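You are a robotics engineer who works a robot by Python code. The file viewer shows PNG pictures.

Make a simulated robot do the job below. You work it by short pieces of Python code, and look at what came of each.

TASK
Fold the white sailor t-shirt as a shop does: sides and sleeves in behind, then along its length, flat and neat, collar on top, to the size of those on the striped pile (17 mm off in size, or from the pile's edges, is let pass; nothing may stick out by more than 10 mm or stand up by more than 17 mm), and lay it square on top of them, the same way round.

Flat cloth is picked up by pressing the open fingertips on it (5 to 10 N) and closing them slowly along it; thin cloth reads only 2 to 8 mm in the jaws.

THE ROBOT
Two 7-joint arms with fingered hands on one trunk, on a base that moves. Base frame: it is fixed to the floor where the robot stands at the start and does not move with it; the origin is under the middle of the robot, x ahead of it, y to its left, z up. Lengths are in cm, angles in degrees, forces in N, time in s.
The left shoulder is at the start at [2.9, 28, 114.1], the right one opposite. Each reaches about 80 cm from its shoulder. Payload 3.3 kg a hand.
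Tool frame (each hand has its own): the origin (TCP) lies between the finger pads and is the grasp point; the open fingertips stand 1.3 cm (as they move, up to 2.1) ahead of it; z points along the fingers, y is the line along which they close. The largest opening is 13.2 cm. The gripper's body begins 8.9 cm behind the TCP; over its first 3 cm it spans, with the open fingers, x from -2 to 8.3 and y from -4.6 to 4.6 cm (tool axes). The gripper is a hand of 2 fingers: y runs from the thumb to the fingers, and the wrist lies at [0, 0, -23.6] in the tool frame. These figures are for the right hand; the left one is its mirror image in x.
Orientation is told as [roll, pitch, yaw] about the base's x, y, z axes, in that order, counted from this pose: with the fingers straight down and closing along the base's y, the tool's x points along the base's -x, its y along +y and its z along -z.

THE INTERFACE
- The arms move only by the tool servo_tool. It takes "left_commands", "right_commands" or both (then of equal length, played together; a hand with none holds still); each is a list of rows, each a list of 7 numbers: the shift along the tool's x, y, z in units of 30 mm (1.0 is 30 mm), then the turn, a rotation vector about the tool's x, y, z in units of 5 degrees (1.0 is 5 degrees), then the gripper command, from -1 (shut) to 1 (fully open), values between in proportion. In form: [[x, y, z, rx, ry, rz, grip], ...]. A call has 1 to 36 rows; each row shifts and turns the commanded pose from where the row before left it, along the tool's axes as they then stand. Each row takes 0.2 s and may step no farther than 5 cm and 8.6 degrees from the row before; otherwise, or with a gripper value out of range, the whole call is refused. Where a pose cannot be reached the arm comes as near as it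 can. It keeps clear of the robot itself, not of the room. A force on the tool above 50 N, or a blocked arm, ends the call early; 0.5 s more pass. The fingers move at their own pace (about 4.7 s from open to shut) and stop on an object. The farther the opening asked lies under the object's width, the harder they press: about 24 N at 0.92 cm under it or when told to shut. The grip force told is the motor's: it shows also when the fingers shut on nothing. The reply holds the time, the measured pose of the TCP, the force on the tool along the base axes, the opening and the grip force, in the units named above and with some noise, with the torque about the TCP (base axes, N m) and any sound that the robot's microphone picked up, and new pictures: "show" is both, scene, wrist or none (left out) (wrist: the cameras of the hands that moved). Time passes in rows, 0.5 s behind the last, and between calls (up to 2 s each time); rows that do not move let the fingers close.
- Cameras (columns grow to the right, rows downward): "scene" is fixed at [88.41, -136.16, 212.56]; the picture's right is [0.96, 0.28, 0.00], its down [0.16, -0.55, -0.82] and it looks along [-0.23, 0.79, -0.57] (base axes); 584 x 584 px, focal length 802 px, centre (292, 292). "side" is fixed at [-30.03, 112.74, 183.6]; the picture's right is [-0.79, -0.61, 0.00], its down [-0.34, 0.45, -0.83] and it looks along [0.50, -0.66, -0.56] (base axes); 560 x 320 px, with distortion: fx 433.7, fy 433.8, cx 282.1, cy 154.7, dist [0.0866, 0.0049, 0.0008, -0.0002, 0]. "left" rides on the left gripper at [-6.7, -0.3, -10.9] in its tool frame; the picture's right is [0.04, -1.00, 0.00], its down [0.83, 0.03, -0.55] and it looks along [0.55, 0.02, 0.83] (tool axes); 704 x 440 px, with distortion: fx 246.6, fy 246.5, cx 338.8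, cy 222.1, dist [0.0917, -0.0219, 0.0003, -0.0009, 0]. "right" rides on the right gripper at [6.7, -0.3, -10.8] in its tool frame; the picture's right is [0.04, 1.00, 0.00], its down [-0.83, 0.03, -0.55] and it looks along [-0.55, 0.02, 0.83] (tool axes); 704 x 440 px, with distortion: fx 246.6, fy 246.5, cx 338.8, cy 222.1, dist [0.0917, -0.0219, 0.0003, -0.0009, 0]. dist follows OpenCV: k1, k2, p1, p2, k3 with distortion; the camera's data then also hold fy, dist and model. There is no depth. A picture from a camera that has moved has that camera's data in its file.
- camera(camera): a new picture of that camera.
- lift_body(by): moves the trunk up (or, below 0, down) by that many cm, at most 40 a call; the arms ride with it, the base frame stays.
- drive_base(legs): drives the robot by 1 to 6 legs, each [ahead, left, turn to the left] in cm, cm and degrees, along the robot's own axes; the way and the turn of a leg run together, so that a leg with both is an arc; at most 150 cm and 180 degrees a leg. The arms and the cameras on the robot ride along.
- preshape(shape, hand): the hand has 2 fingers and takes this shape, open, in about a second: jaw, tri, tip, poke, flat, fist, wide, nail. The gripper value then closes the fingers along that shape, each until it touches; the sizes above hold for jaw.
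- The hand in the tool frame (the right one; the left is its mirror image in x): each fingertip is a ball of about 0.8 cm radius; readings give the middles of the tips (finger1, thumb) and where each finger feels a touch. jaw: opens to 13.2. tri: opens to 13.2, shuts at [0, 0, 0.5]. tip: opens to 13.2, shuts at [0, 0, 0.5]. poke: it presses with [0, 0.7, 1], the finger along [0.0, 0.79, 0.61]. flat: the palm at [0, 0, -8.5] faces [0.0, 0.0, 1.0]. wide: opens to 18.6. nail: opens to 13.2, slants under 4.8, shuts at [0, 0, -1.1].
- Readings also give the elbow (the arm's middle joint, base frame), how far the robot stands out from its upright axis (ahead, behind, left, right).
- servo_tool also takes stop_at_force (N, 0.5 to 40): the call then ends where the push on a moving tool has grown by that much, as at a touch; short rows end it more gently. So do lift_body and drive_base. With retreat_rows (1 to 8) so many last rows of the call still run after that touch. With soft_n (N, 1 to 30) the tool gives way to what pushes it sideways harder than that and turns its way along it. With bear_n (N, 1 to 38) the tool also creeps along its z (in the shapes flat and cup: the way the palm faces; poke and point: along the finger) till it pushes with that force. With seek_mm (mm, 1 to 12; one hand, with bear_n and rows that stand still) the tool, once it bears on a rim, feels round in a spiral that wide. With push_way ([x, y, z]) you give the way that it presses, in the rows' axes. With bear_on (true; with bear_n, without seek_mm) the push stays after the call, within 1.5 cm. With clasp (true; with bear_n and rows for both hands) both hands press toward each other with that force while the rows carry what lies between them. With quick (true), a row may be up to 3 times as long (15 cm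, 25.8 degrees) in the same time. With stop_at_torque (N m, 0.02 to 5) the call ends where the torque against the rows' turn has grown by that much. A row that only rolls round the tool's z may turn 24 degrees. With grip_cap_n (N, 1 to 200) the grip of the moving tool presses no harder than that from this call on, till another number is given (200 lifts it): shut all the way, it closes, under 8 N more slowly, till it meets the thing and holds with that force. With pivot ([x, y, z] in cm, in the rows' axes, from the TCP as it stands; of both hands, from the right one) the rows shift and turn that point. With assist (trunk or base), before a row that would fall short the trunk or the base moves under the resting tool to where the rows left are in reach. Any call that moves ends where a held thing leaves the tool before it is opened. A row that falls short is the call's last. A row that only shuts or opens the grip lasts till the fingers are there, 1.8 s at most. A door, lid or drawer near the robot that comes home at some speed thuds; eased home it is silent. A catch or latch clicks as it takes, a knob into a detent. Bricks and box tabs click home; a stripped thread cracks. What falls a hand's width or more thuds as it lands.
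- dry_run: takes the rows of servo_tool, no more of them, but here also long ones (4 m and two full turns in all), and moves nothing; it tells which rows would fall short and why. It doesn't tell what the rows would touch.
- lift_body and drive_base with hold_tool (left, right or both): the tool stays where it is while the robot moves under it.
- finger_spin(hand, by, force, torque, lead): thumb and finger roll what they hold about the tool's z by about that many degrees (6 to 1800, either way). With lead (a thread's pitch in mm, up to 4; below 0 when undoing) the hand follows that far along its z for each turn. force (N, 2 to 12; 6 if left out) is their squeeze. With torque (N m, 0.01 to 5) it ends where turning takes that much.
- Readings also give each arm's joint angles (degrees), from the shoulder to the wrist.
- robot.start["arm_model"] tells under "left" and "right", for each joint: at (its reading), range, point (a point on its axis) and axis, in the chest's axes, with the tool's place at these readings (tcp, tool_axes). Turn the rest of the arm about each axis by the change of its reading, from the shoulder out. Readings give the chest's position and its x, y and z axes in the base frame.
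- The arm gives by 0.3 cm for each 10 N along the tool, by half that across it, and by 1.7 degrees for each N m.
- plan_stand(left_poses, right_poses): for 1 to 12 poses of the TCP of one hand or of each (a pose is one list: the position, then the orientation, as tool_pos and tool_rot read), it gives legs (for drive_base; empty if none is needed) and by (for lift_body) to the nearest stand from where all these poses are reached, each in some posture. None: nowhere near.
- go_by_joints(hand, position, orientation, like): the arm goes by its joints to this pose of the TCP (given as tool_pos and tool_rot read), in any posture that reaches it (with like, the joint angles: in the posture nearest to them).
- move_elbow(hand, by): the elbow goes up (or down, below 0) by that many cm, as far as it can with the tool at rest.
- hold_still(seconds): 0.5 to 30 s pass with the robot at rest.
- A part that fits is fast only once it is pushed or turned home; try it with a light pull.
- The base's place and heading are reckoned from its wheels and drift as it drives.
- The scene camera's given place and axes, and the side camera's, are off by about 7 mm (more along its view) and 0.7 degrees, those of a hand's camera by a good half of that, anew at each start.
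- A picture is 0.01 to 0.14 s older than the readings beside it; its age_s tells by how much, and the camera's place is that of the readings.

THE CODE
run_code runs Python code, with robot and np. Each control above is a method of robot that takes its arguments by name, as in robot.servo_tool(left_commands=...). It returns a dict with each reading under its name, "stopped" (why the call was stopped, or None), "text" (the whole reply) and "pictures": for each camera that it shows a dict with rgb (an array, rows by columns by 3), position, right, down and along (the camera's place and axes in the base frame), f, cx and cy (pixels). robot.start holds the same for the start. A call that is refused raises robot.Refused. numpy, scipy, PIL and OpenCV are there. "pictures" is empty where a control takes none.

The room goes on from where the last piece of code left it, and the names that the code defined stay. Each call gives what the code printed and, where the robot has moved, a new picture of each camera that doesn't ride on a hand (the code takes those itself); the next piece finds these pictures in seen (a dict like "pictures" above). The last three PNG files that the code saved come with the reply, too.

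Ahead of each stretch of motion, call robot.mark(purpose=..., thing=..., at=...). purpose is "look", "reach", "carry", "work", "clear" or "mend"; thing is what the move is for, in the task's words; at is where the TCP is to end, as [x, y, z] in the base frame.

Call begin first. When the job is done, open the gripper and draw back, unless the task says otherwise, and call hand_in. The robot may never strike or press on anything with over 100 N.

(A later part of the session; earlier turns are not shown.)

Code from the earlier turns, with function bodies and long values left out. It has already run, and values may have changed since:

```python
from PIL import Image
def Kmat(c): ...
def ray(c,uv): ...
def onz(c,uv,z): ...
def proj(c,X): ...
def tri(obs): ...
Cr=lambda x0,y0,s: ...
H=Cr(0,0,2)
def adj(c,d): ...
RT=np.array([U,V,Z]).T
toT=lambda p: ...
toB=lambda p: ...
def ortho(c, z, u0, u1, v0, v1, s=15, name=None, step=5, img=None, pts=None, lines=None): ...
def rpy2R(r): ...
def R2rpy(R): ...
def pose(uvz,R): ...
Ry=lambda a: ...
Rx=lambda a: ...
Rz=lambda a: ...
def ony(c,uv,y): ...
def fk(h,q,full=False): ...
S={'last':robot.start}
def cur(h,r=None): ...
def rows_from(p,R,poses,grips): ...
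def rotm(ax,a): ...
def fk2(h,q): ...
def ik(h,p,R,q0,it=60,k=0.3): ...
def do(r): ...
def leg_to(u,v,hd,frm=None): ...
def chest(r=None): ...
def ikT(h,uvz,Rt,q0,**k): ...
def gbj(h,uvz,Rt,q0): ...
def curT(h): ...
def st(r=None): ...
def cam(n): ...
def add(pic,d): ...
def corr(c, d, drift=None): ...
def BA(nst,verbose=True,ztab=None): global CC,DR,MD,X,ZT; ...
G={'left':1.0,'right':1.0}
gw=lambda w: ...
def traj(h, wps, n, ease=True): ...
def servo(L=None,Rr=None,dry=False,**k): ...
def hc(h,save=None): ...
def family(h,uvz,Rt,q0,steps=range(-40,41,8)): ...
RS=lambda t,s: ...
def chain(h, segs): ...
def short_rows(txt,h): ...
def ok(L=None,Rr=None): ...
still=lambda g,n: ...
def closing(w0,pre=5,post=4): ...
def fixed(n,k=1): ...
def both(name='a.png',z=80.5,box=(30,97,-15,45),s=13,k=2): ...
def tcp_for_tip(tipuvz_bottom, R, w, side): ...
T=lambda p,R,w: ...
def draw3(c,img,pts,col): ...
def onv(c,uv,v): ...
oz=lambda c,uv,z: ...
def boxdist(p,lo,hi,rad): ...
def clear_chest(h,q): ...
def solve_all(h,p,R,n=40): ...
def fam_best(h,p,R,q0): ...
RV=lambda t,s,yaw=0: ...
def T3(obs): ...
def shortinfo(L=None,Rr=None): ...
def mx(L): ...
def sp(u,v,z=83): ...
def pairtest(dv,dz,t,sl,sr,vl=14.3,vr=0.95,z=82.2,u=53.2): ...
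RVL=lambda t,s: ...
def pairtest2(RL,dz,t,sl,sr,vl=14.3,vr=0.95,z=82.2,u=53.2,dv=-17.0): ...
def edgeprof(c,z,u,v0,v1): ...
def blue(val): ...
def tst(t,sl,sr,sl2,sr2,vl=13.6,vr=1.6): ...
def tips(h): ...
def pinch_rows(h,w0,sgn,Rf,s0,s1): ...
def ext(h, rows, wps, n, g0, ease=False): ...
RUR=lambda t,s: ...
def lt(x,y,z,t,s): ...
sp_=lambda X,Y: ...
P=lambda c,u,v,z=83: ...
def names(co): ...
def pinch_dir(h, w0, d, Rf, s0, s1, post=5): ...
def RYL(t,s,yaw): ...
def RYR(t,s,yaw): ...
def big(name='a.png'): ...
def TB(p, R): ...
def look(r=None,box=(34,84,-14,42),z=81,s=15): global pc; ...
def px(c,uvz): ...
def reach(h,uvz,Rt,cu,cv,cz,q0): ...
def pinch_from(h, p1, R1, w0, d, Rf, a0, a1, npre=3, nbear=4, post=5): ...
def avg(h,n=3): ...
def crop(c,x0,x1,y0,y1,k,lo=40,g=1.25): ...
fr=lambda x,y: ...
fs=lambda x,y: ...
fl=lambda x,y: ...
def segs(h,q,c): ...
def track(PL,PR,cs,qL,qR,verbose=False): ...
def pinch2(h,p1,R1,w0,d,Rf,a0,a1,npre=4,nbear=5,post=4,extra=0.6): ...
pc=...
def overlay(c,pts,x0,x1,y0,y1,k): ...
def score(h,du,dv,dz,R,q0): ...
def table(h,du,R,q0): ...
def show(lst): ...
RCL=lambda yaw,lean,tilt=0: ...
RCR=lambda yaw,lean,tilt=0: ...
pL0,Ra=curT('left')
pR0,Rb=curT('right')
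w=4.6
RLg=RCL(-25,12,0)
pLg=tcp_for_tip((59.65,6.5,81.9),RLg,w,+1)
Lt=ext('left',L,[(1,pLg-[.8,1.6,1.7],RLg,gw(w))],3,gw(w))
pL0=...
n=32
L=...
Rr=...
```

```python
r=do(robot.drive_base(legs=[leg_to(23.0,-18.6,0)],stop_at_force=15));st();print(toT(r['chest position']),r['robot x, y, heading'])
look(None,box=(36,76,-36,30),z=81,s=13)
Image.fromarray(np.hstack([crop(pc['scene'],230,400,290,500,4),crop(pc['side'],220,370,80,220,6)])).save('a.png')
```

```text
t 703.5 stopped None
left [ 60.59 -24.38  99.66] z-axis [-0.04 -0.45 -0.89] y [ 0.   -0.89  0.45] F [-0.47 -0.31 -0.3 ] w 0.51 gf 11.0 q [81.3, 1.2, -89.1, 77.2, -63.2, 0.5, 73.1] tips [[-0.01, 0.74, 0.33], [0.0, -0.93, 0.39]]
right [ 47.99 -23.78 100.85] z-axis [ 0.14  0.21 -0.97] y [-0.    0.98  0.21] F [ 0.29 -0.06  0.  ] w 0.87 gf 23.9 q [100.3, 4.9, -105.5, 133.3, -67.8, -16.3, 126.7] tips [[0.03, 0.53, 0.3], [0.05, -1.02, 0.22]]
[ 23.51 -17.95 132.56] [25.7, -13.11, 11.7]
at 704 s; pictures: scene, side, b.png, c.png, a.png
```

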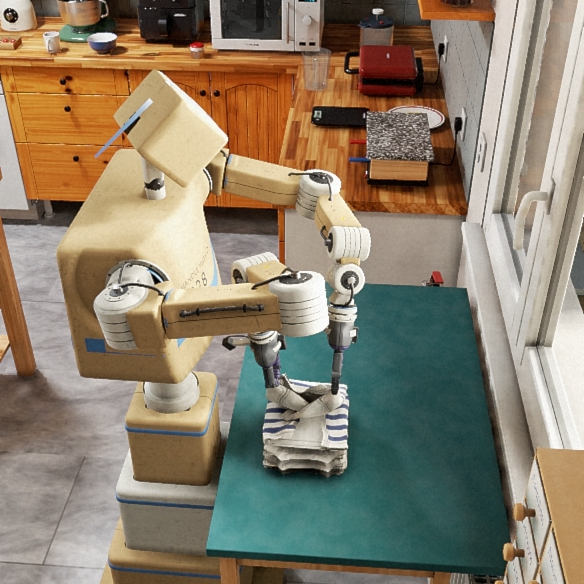

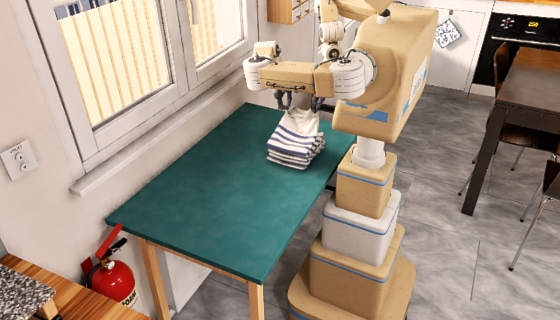

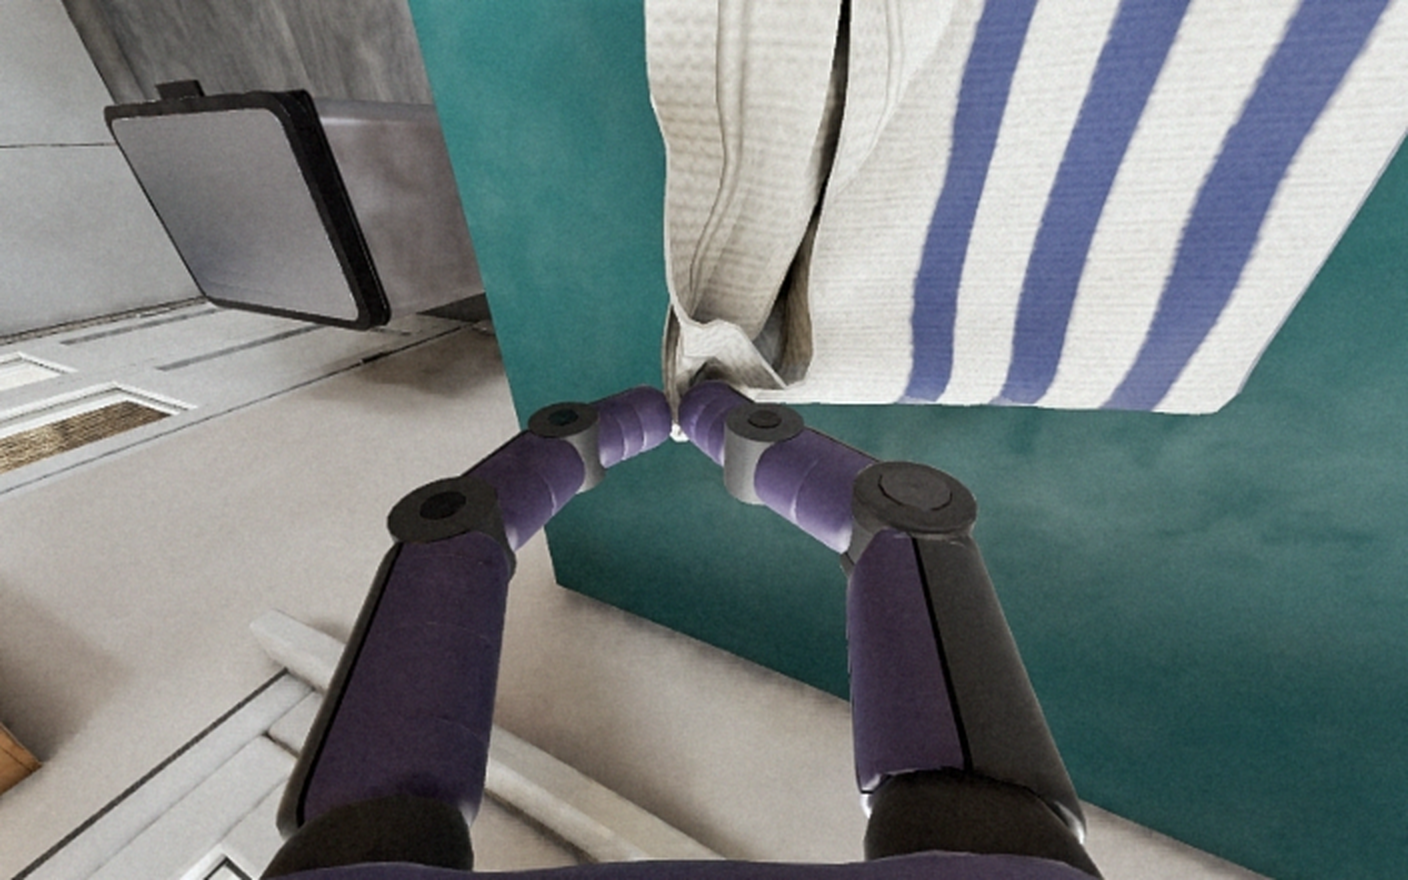

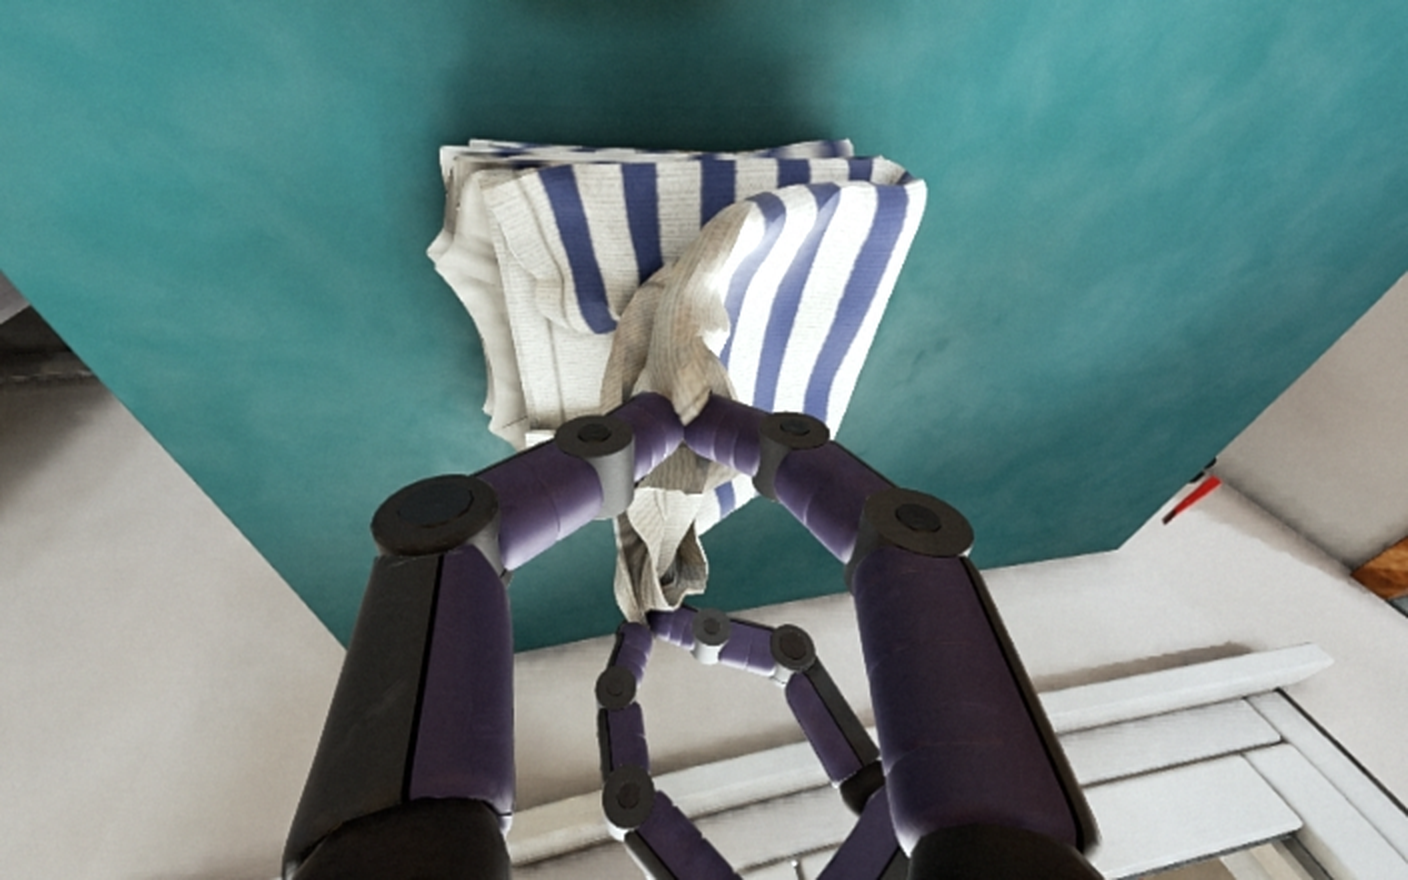

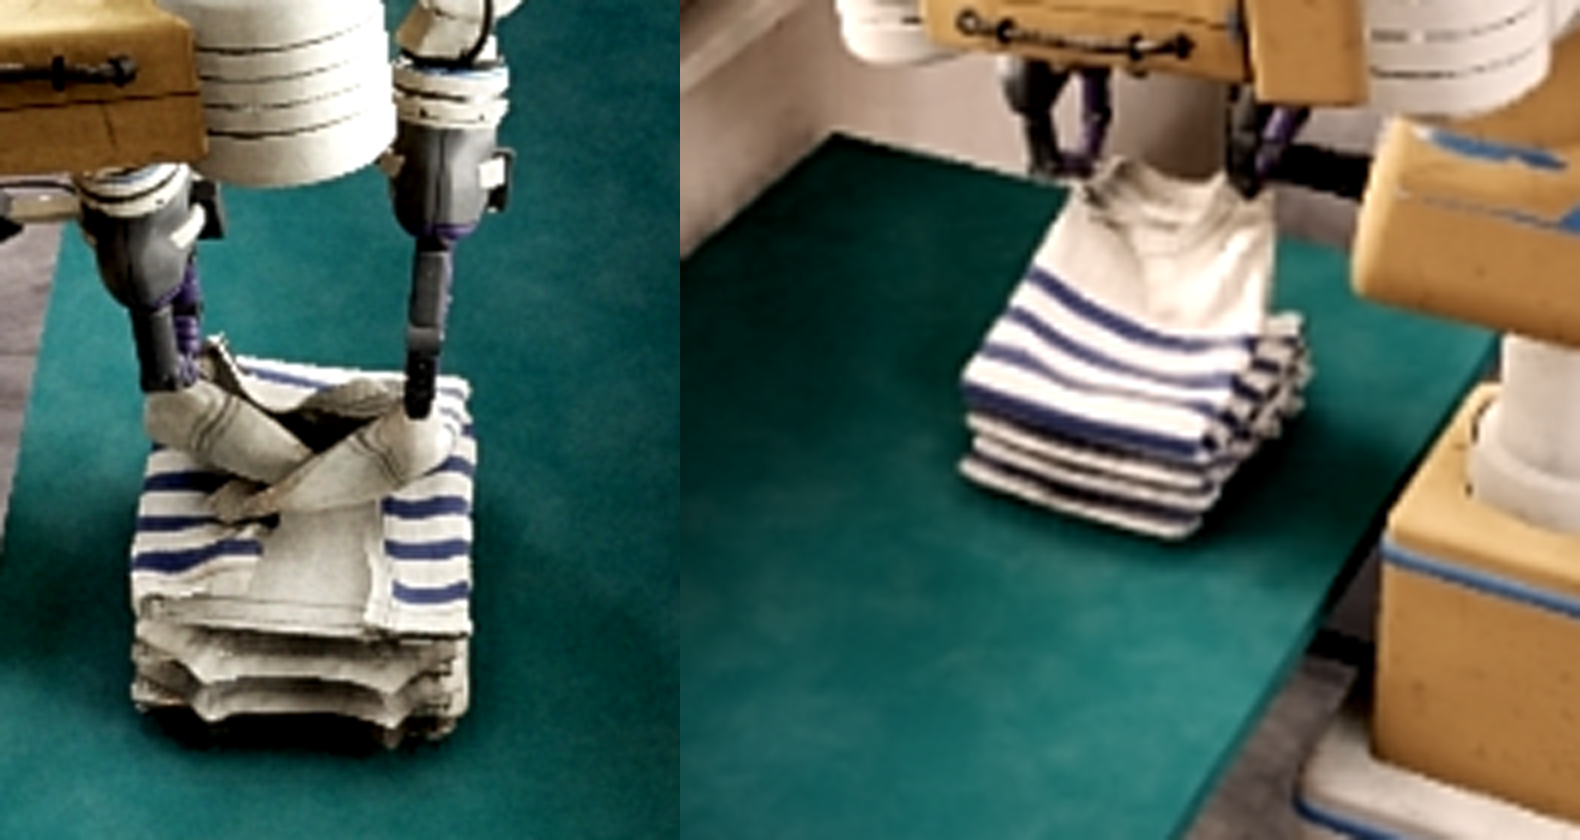

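```python
cl=pc['left'];cr=pc['right'];sd=fixed('side',4)
print('pile near collar',oz(cr,H(428,252),85.2),'far collar',oz(cr,H(484,410),85.2),'near hem corner',oz(cr,H(482,183),87.7))
print('pile bottom corners',oz(cr,H(850,140),81.3),oz(cr,H(470,140),80.8),'top',oz(cr,H(880,157),85.8))
for z in(87.5,88.2,89):
    print(z,'fold near',oz(cr,H(926,190),z),'mid',oz(cr,H(880,320),z),oz(cr,H(840,420),z),'L far',oz(cl,H(1235,400),z),oz(cl,H(1330,245),z),oz(cl,H(1405,140),z))
print('table right edge',oz(cr,H(5,275),80.15),oz(cr,H(345,648),80.15),oz(cl,H(410,5),80.15),oz(cl,H(555,580),80.15))
Image.fromarray(np.hstack([ortho(cr,88,42,68,-36,-4,26,step=2),ortho(cl,88,42,68,-36,-4,26,step=2)])).save('a.png')
Image.fromarray(crop(sd,255,335,100,180,12)).save('b.png')
```

```text
pile near collar [ 49.27 -32.48  85.2 ] far collar [ 58.44 -32.06  85.2 ] near hem corner [ 45.75 -29.21  87.7 ]
pile bottom corners [ 45.53 -10.64  81.3 ] [ 45.75 -30.19  80.8 ] top [ 45.33 -11.35  85.8 ]
87.5 fold near [46.33 -9.57 87.5 ] mid [52.87 -9.49 87.5 ] [60.05 -9.81 87.5 ] L far [62.91 -9.96 87.5 ] [ 58.12 -10.    87.5 ] [55.6  -9.78 87.5 ]
88.2 fold near [ 46.13 -10.09  88.2 ] mid [ 52.47 -10.01  88.2 ] [ 59.42 -10.32  88.2 ] L far [ 62.64 -10.25  88.2 ] [ 58.   -10.29  88.2 ] [ 55.56 -10.08  88.2 ]
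89 fold near [ 45.9  -10.68  89.  ] mid [ 52.01 -10.61  89.  ] [ 58.71 -10.91  89.  ] L far [ 62.34 -10.58  89.  ] [ 57.87 -10.62  89.  ] [ 55.52 -10.42  89.  ]
table right edge [ 52.15 -51.95  80.15] [ 89.74 -51.23  80.15] [ 47.95 -51.81  80.15] [ 97.07 -51.1   80.15]
at 704 s; pictures: a.png, b.png
```

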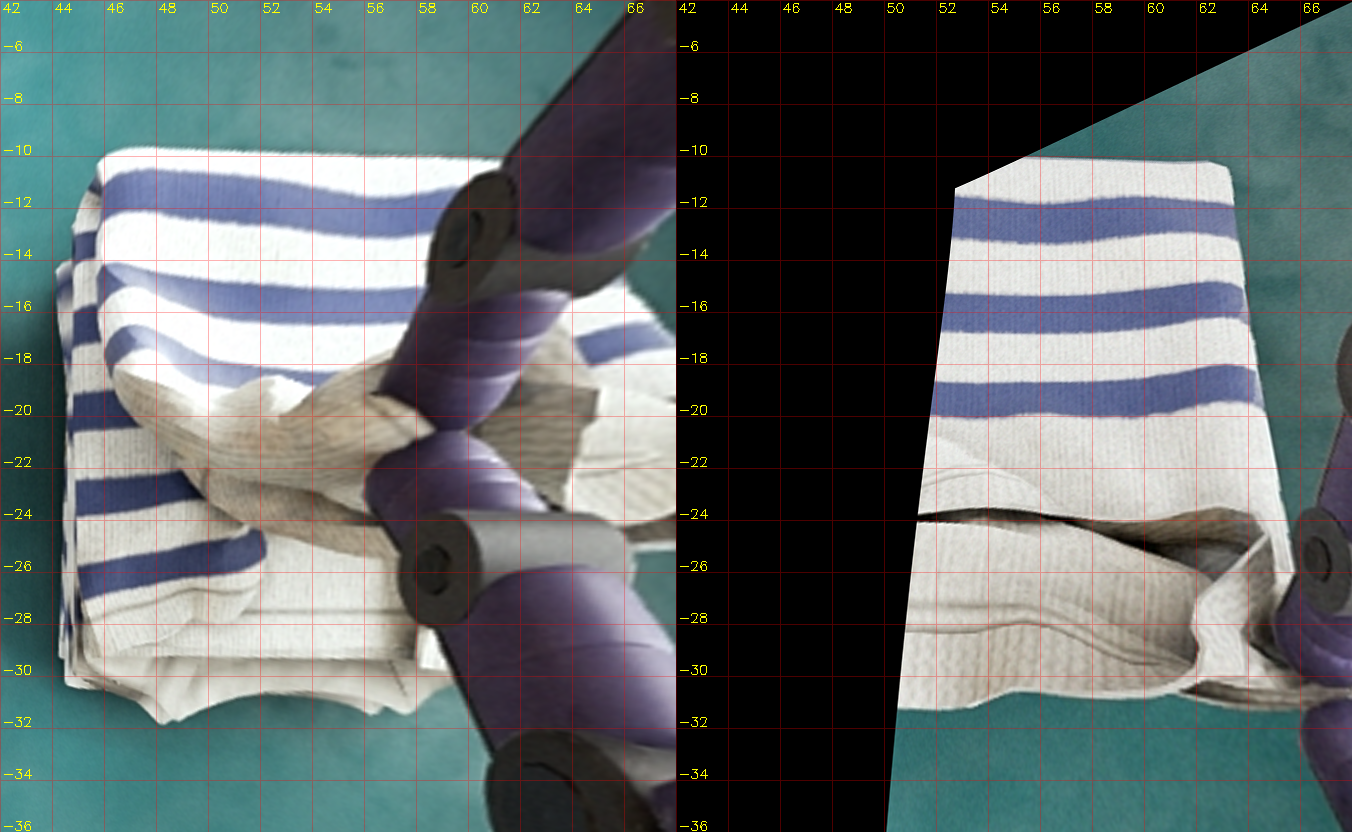

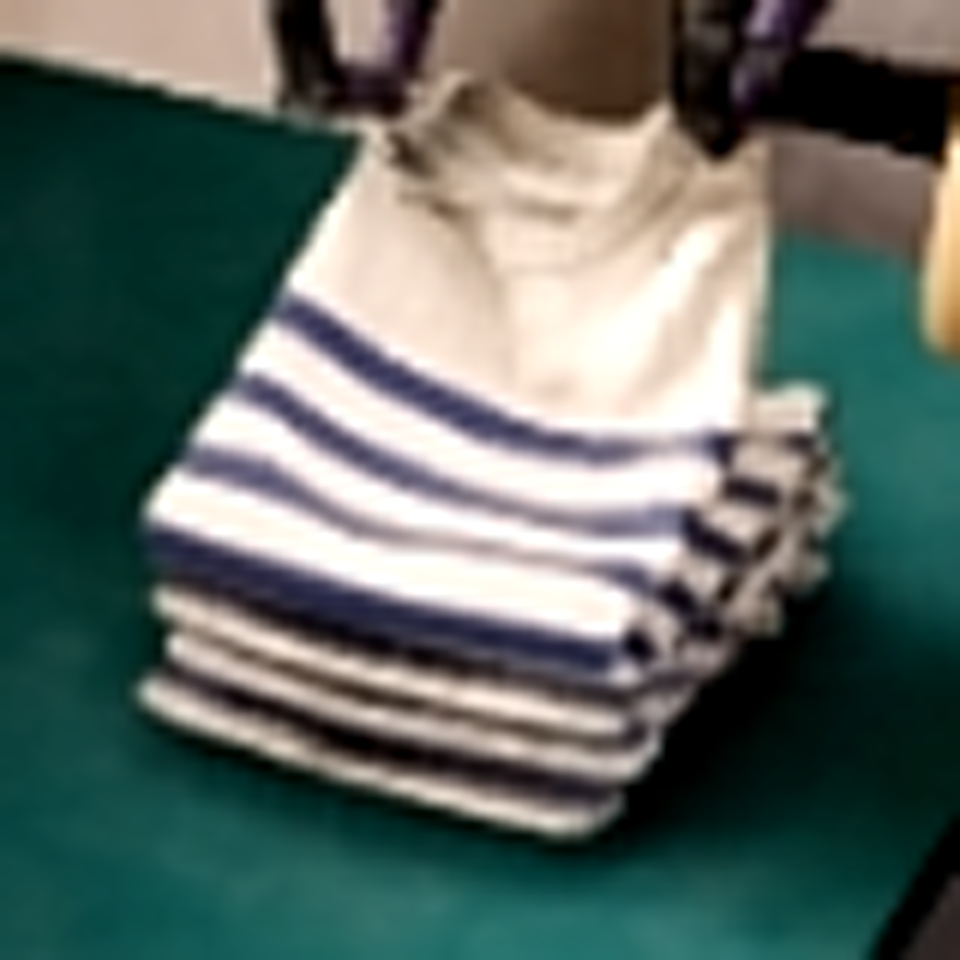

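```python
n=24
for sl in(-18,-22,-27):
    L=traj('left',[(.4,[60.8,-26.3,96.2],RYL(-2,(sl-27)/2,8),-1),(.75,[60.9,-27.5,92.6],RYL(-2,sl,16),-1),(1,[60.9,-27.9,90.3],RYL(-2,sl,20),-1)],n)
    Rr=traj('right',[(.4,[47.9,-26.2,96.9],RYR(8,14,-8),-1),(.75,[47.9,-27.8,92.9],RYR(8,16,-16),-1),(1,[47.9,-28.4,90.3],RYR(8,16,-20),-1)],n)
    Lt=ext('left',L,[(1,[62.3,-32.3,90.2],RYL(-2,sl-8,20),-1)],4,-1);Rt_=ext('right',Rr,[(1,[46.5,-32.8,90.2],RYR(8,5,-20),-1)],4,-1)
    print(sl,mx(L),mx(Rr))
    if ok(Lt,Rt_):
        r=servo(L,Rr,show='both');look(r,box=(36,76,-38,20),z=87,s=13)
        Image.fromarray(np.hstack([crop(pc['scene'],245,365,365,485,7),crop(pc['side'],255,335,100,180,10.5)])).save('a.png');break
```

```text
-18 (0.74, 2.0) (0.84, 1.75)
left hand would fall short: row 16, 17, 18, 19, 25, 26, 27, 28 (row 16: the arm would meet the robot's body; short by 0.5 cm and 1.0 degrees; the last pose is in reach with the trunk moved by -45.0 cm; with assist the robot looks for a place from which the rows are in reach)
left fingertips at the last pose, as now bent (base frame): [[67.8, -20.1, 90.2], [67.0, -19.0, 89.5]]
right fingertips at the last pose, as now bent (base frame): [[52.1, -22.5, 90.0], [51.9, -24.0, 89.9]]
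-22 (0.74, 1.75) (0.84, 1.75)
left hand would fall short: row 25, 26, 27, 28 (row 25: the arm would meet the robot's body; short by 0.7 cm and 1.0 degrees; the last pose is in reach with the trunk moved by -10.0 cm; with assist the robot looks for a place from which the rows are in reach)
left fingertips at the last pose, as now bent (base frame): [[67.8, -20.1, 90.3], [67.0, -19.0, 89.5]]
right fingertips at the last pose, as now bent (base frame): [[52.1, -22.5, 90.0], [51.9, -24.0, 89.9]]
-27 (0.74, 1.61) (0.84, 1.75)
t 705.7 stopped stopped in row 10 (right hand): the held thing left the tool; the commanded pose is now the measured one
left [ 60.79 -25.97  97.03] z-axis [-0.03 -0.45 -0.89] y [ 0.1  -0.89  0.45] F [-0.16  0.24 -0.1 ] w 0.51 gf 10.9 q [77.8, -2.4, -90.1, 71.0, -61.0, -1.3, 75.2] tips [[-0.01, 0.74, 0.33], [0.0, -0.93, 0.39]]
right [ 47.87 -25.78  97.83] z-axis [ 0.14  0.23 -0.96] y [0.1  0.96 0.25] F [-0.02 -0.1   0.2 ] w 0.0 gf 0.1 q [94.3, 10.2, -109.9, 134.5, -65.8, -24.8, 127.2] tips [[-0.04, 0.39, 0.53], [0.0, -1.07, 0.51]]
at 706 s; pictures: scene, side, b.png, c.png, a.png
```

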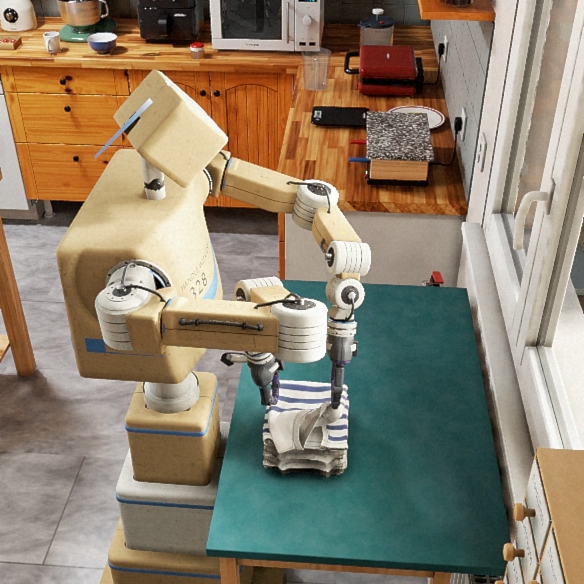

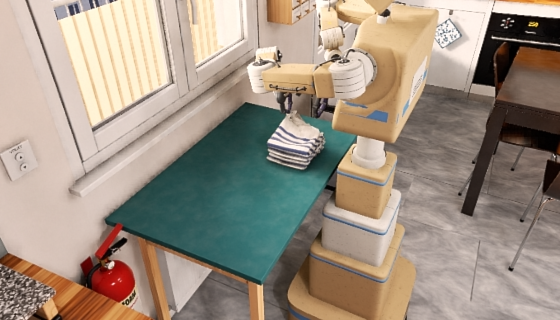

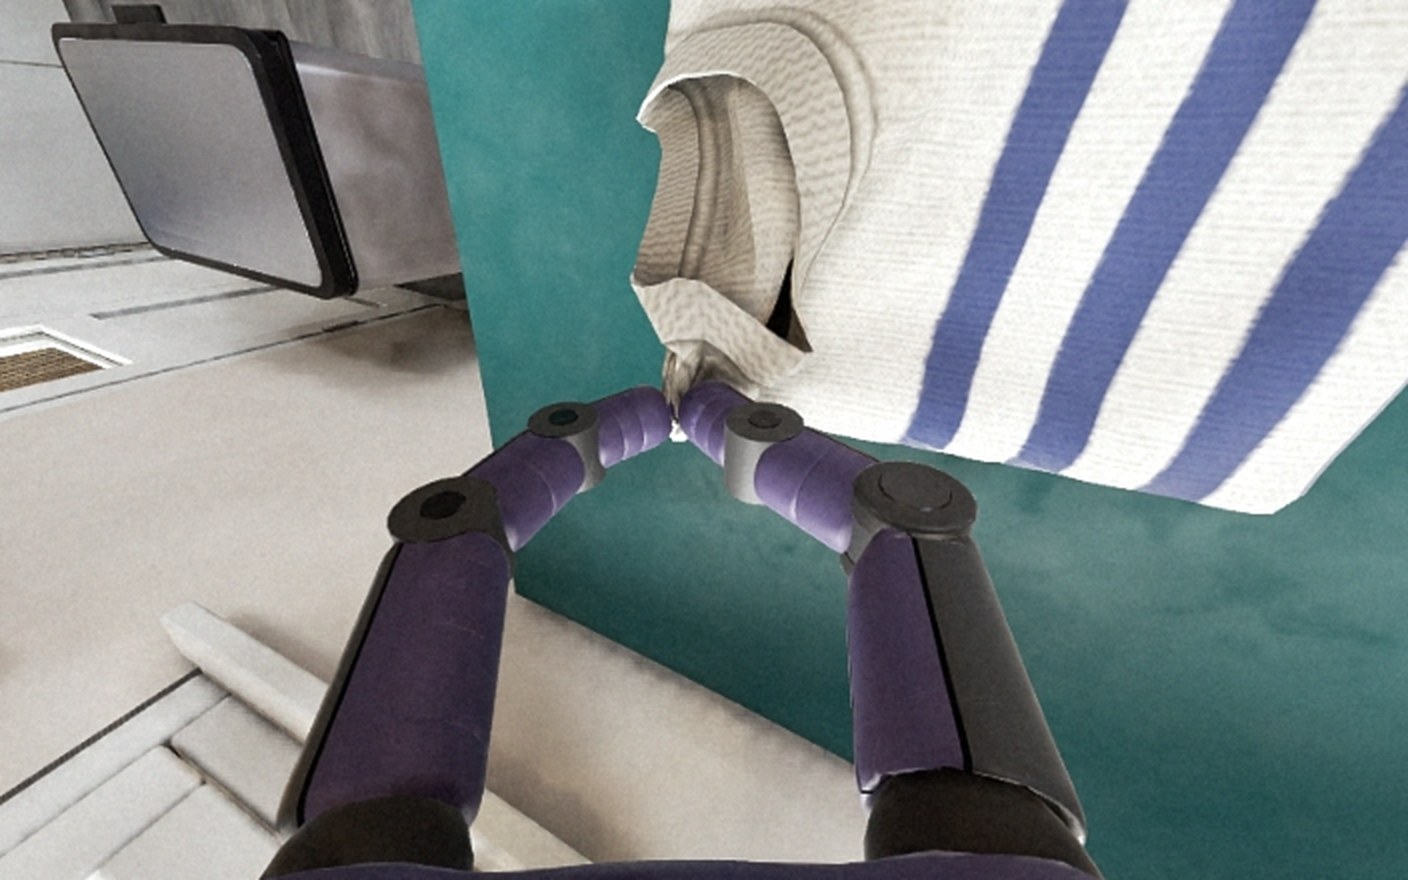

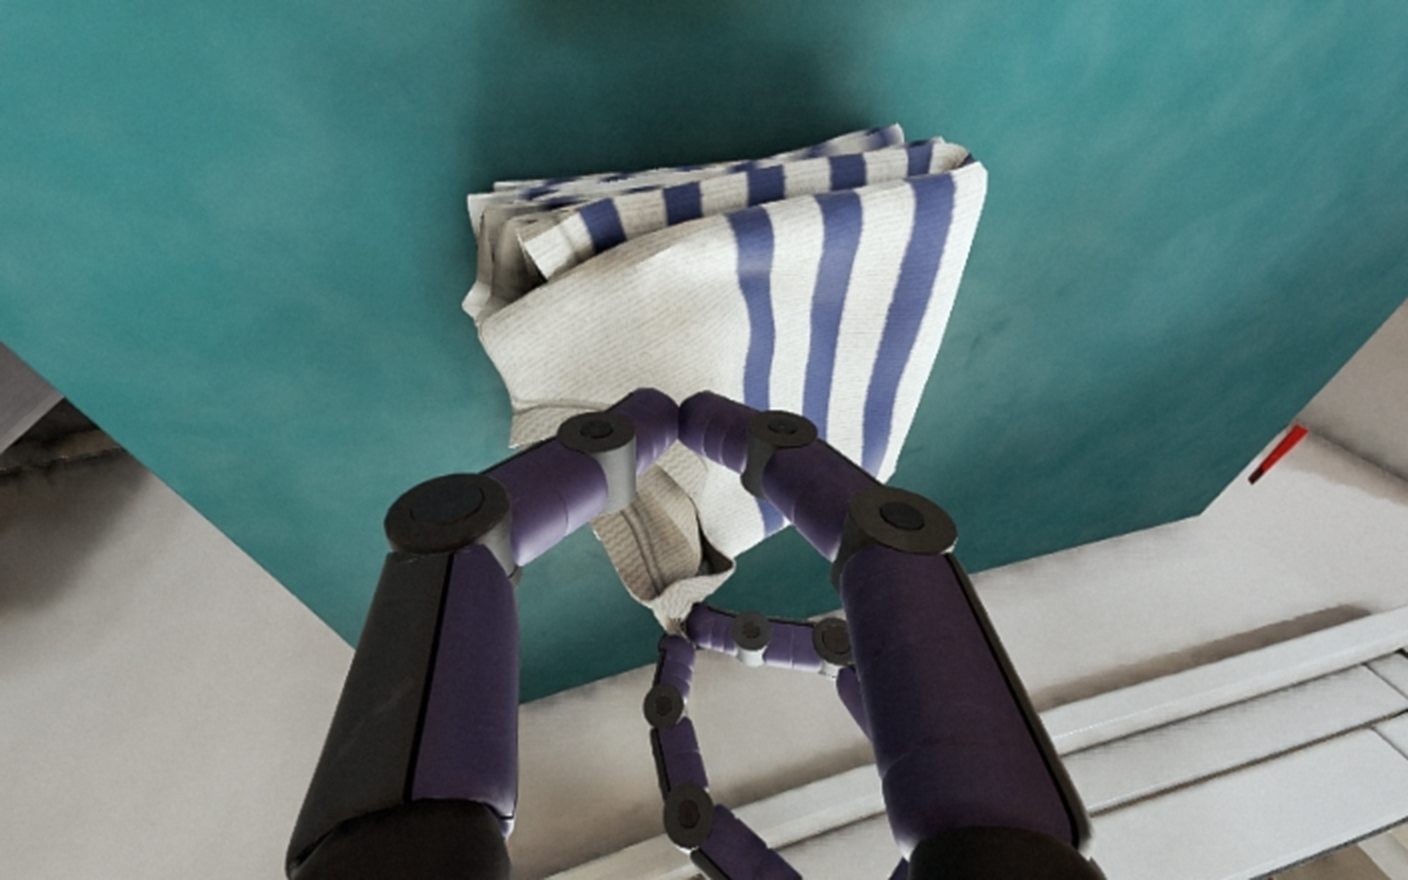

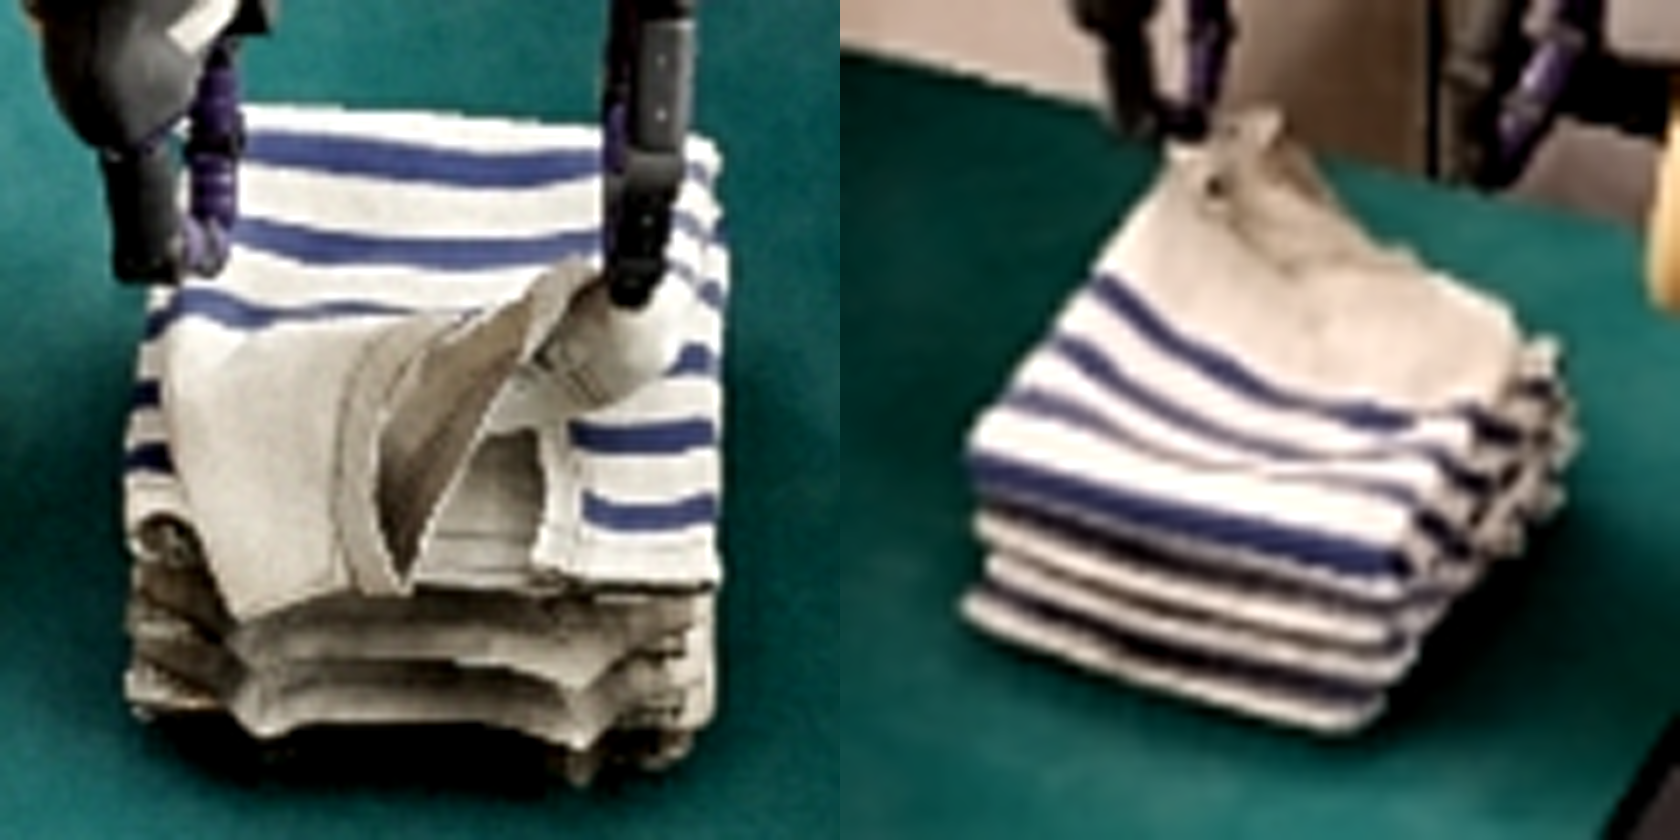

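```python
cl=avg('left',2);cr=avg('right',2);sc=fixed('scene',4);sd=fixed('side',4)
DR=np.array([0.45,0.75,0])   # odometry reading minus true place at this stand
def shifted(c): 
    c=dict(c);c['position']=np.array(c['position'])+RT@DR;return c
scs=shifted(sc);sds=shifted(sd)
fsc=lambda x,y:(245+x/7-.43,365+y/7-.43)
print('near corner',T3([(cr,H(478,327)),(scs,fsc(240,622))]))
print('near collar tip',T3([(cr,H(510,447)),(scs,fsc(408,592))]),T3([(cr,H(510,447)),(cl,H(637,121))]))
print('pile near collar',T3([(cr,H(463,302)),(scs,fsc(258,675))]))
print('hem near corner',T3([(cr,H(520,238)),(scs,fsc(135,530))]))
print('stripe3 near',T3([(cr,H(730,215)),(scs,fsc(172,315))]))
print('far neck',T3([(cr,H(637,598)),(cl,H(632,282))]),T3([(cr,H(733,565)),(cl,H(810,352))]))
Image.fromarray(np.hstack([ortho(cr,88.5,42,68,-36,-6,26,step=2),ortho(scs,88.5,42,68,-36,-6,26,step=2)])).save('a.png')
Image.fromarray(crop(cr,220,510,50,330,4.3)).save('b.png')
```

```text
near corner (array([ 49.21, -31.98,  87.14]), [0.05, 0.05])
near collar tip (array([ 54.26, -32.15,  88.99]), [0.0, 0.0]) (array([ 54.54, -32.25,  88.66]), [0.02, 0.02])
pile near collar (array([ 49.4 , -32.45,  85.08]), [0.38, 0.38])
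hem near corner (array([ 45.75, -29.33,  88.07]), [0.04, 0.04])
stripe3 near (array([ 45.85, -21.76,  89.6 ]), [0.33, 0.33])
far neck (array([ 57.96, -28.06,  95.86]), [0.02, 0.02]) (array([ 59.14, -23.44,  94.71]), [0.03, 0.03])
at 706 s; pictures: a.png, b.png
```

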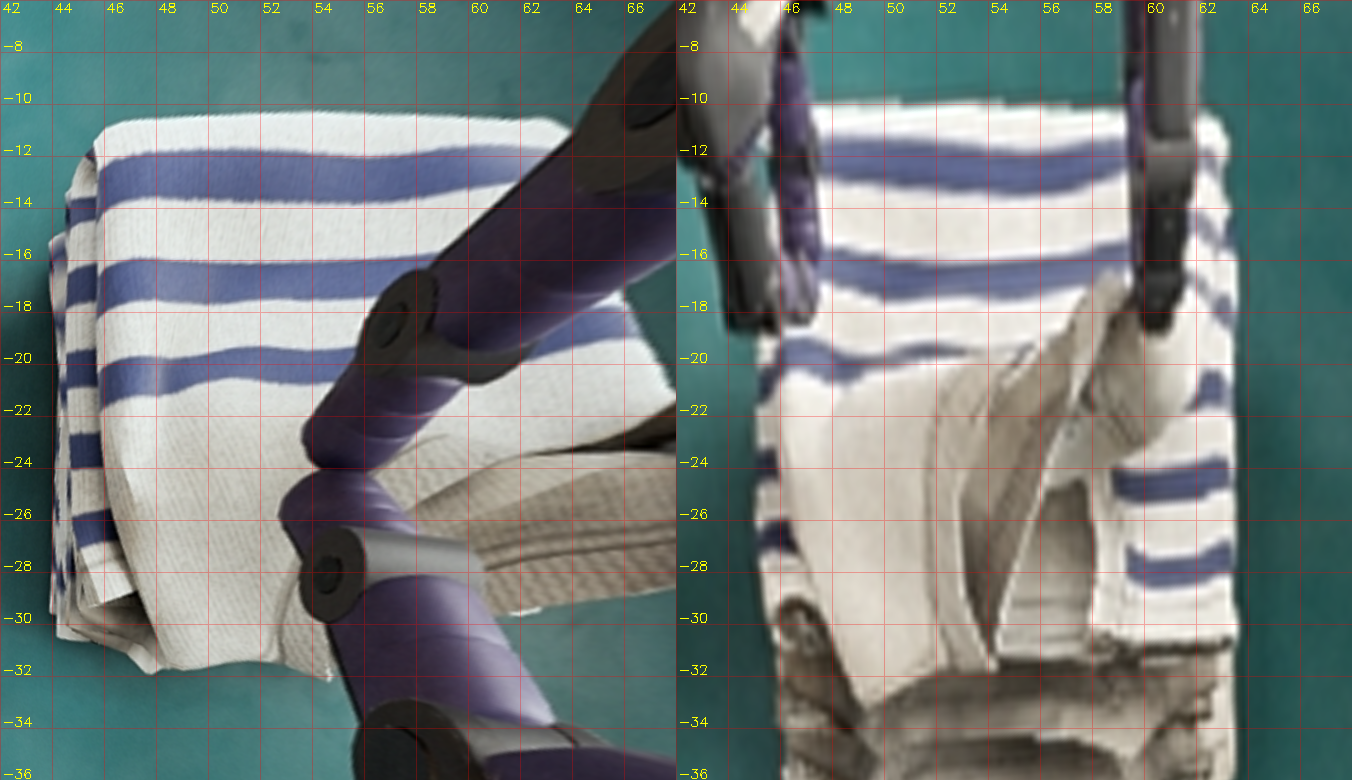

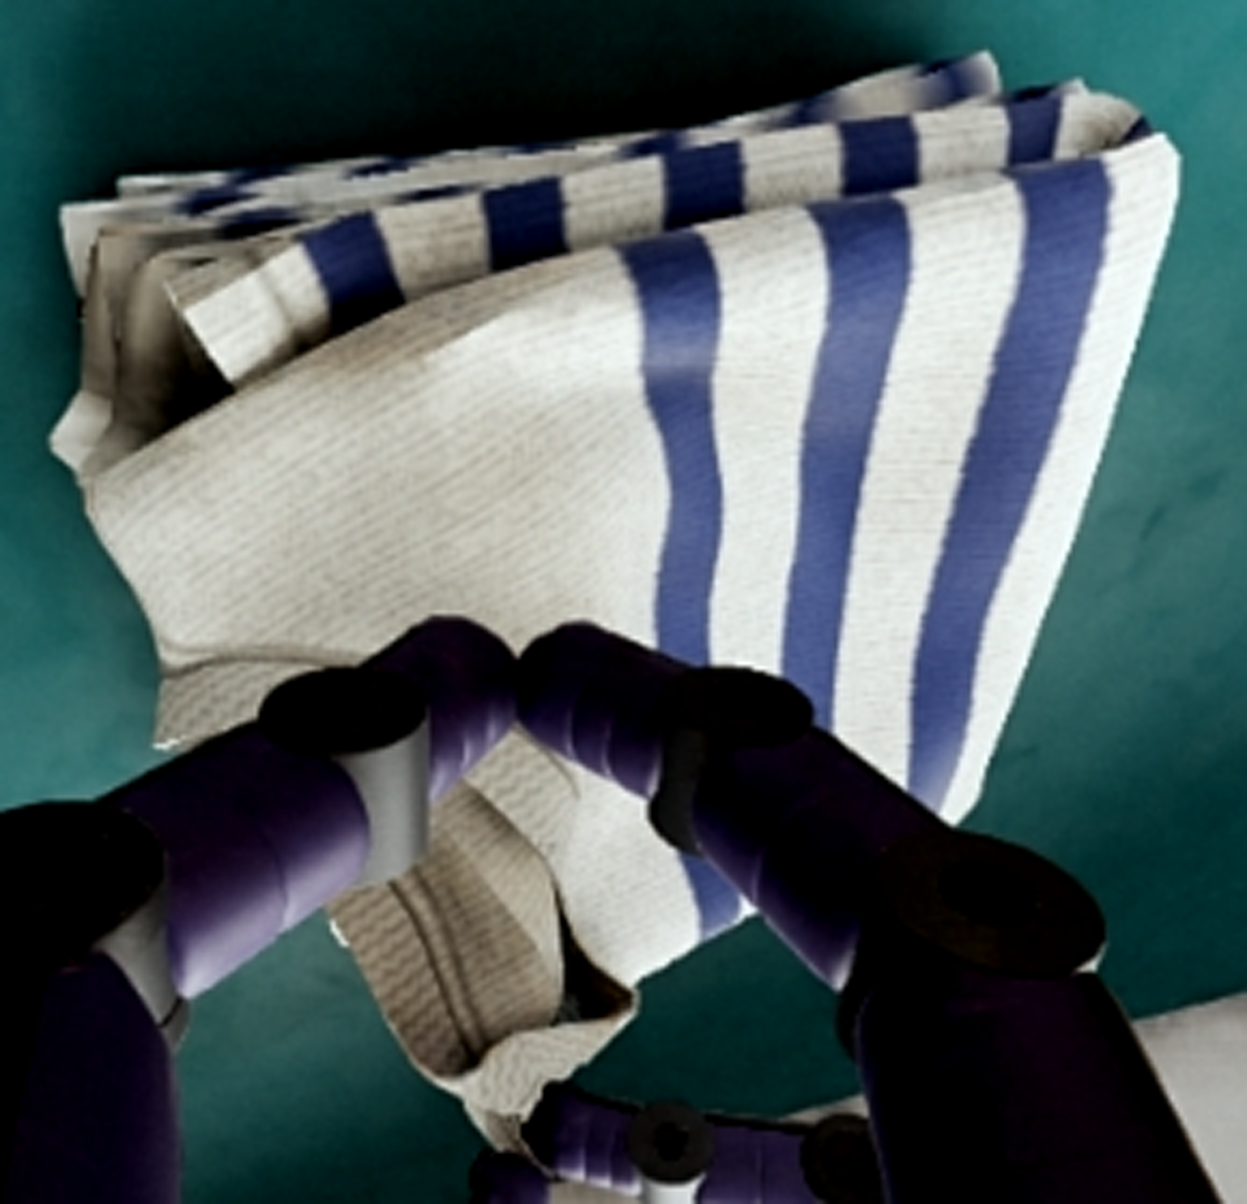

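```python
G['right']=-1
L=traj('left',[(.5,[59.9,-26.9,95.2],RYL(-2,-27,10),-1),(1,[59.3,-27.5,92.8],RYL(-2,-27,14),-1)],14)
print(mx(L))
if ok(L):
    r=servo(L,None,show='both');look(r,box=(36,76,-38,20),z=87,s=13)
    Image.fromarray(np.hstack([crop(pc['scene'],245,365,365,485,7),crop(pc['side'],255,335,100,180,10.5)])).save('a.png')
```

```text
(0.54, 0.9)
t 709.1 stopped None
left [ 59.26 -27.5   92.78] z-axis [-0.03 -0.45 -0.89] y [ 0.24 -0.87  0.43] F [ 0.06 -0.22  0.4 ] w 0.51 gf 10.7 q [71.6, -5.7, -91.3, 66.3, -58.0, -5.5, 79.3] tips [[-0.01, 0.74, 0.33], [0.0, -0.93, 0.39]]
right [ 47.87 -25.77  97.85] z-axis [ 0.14  0.23 -0.96] y [0.1  0.96 0.25] F [-0.04 -0.2   0.  ] w 0.06 gf 2.5 q [94.3, 10.2, -109.9, 134.5, -65.9, -24.7, 127.2] tips [[0.02, 0.46, 0.38], [-0.07, -0.86, 0.36]]
at 709 s; pictures: scene, side, b.png, c.png, a.png
```

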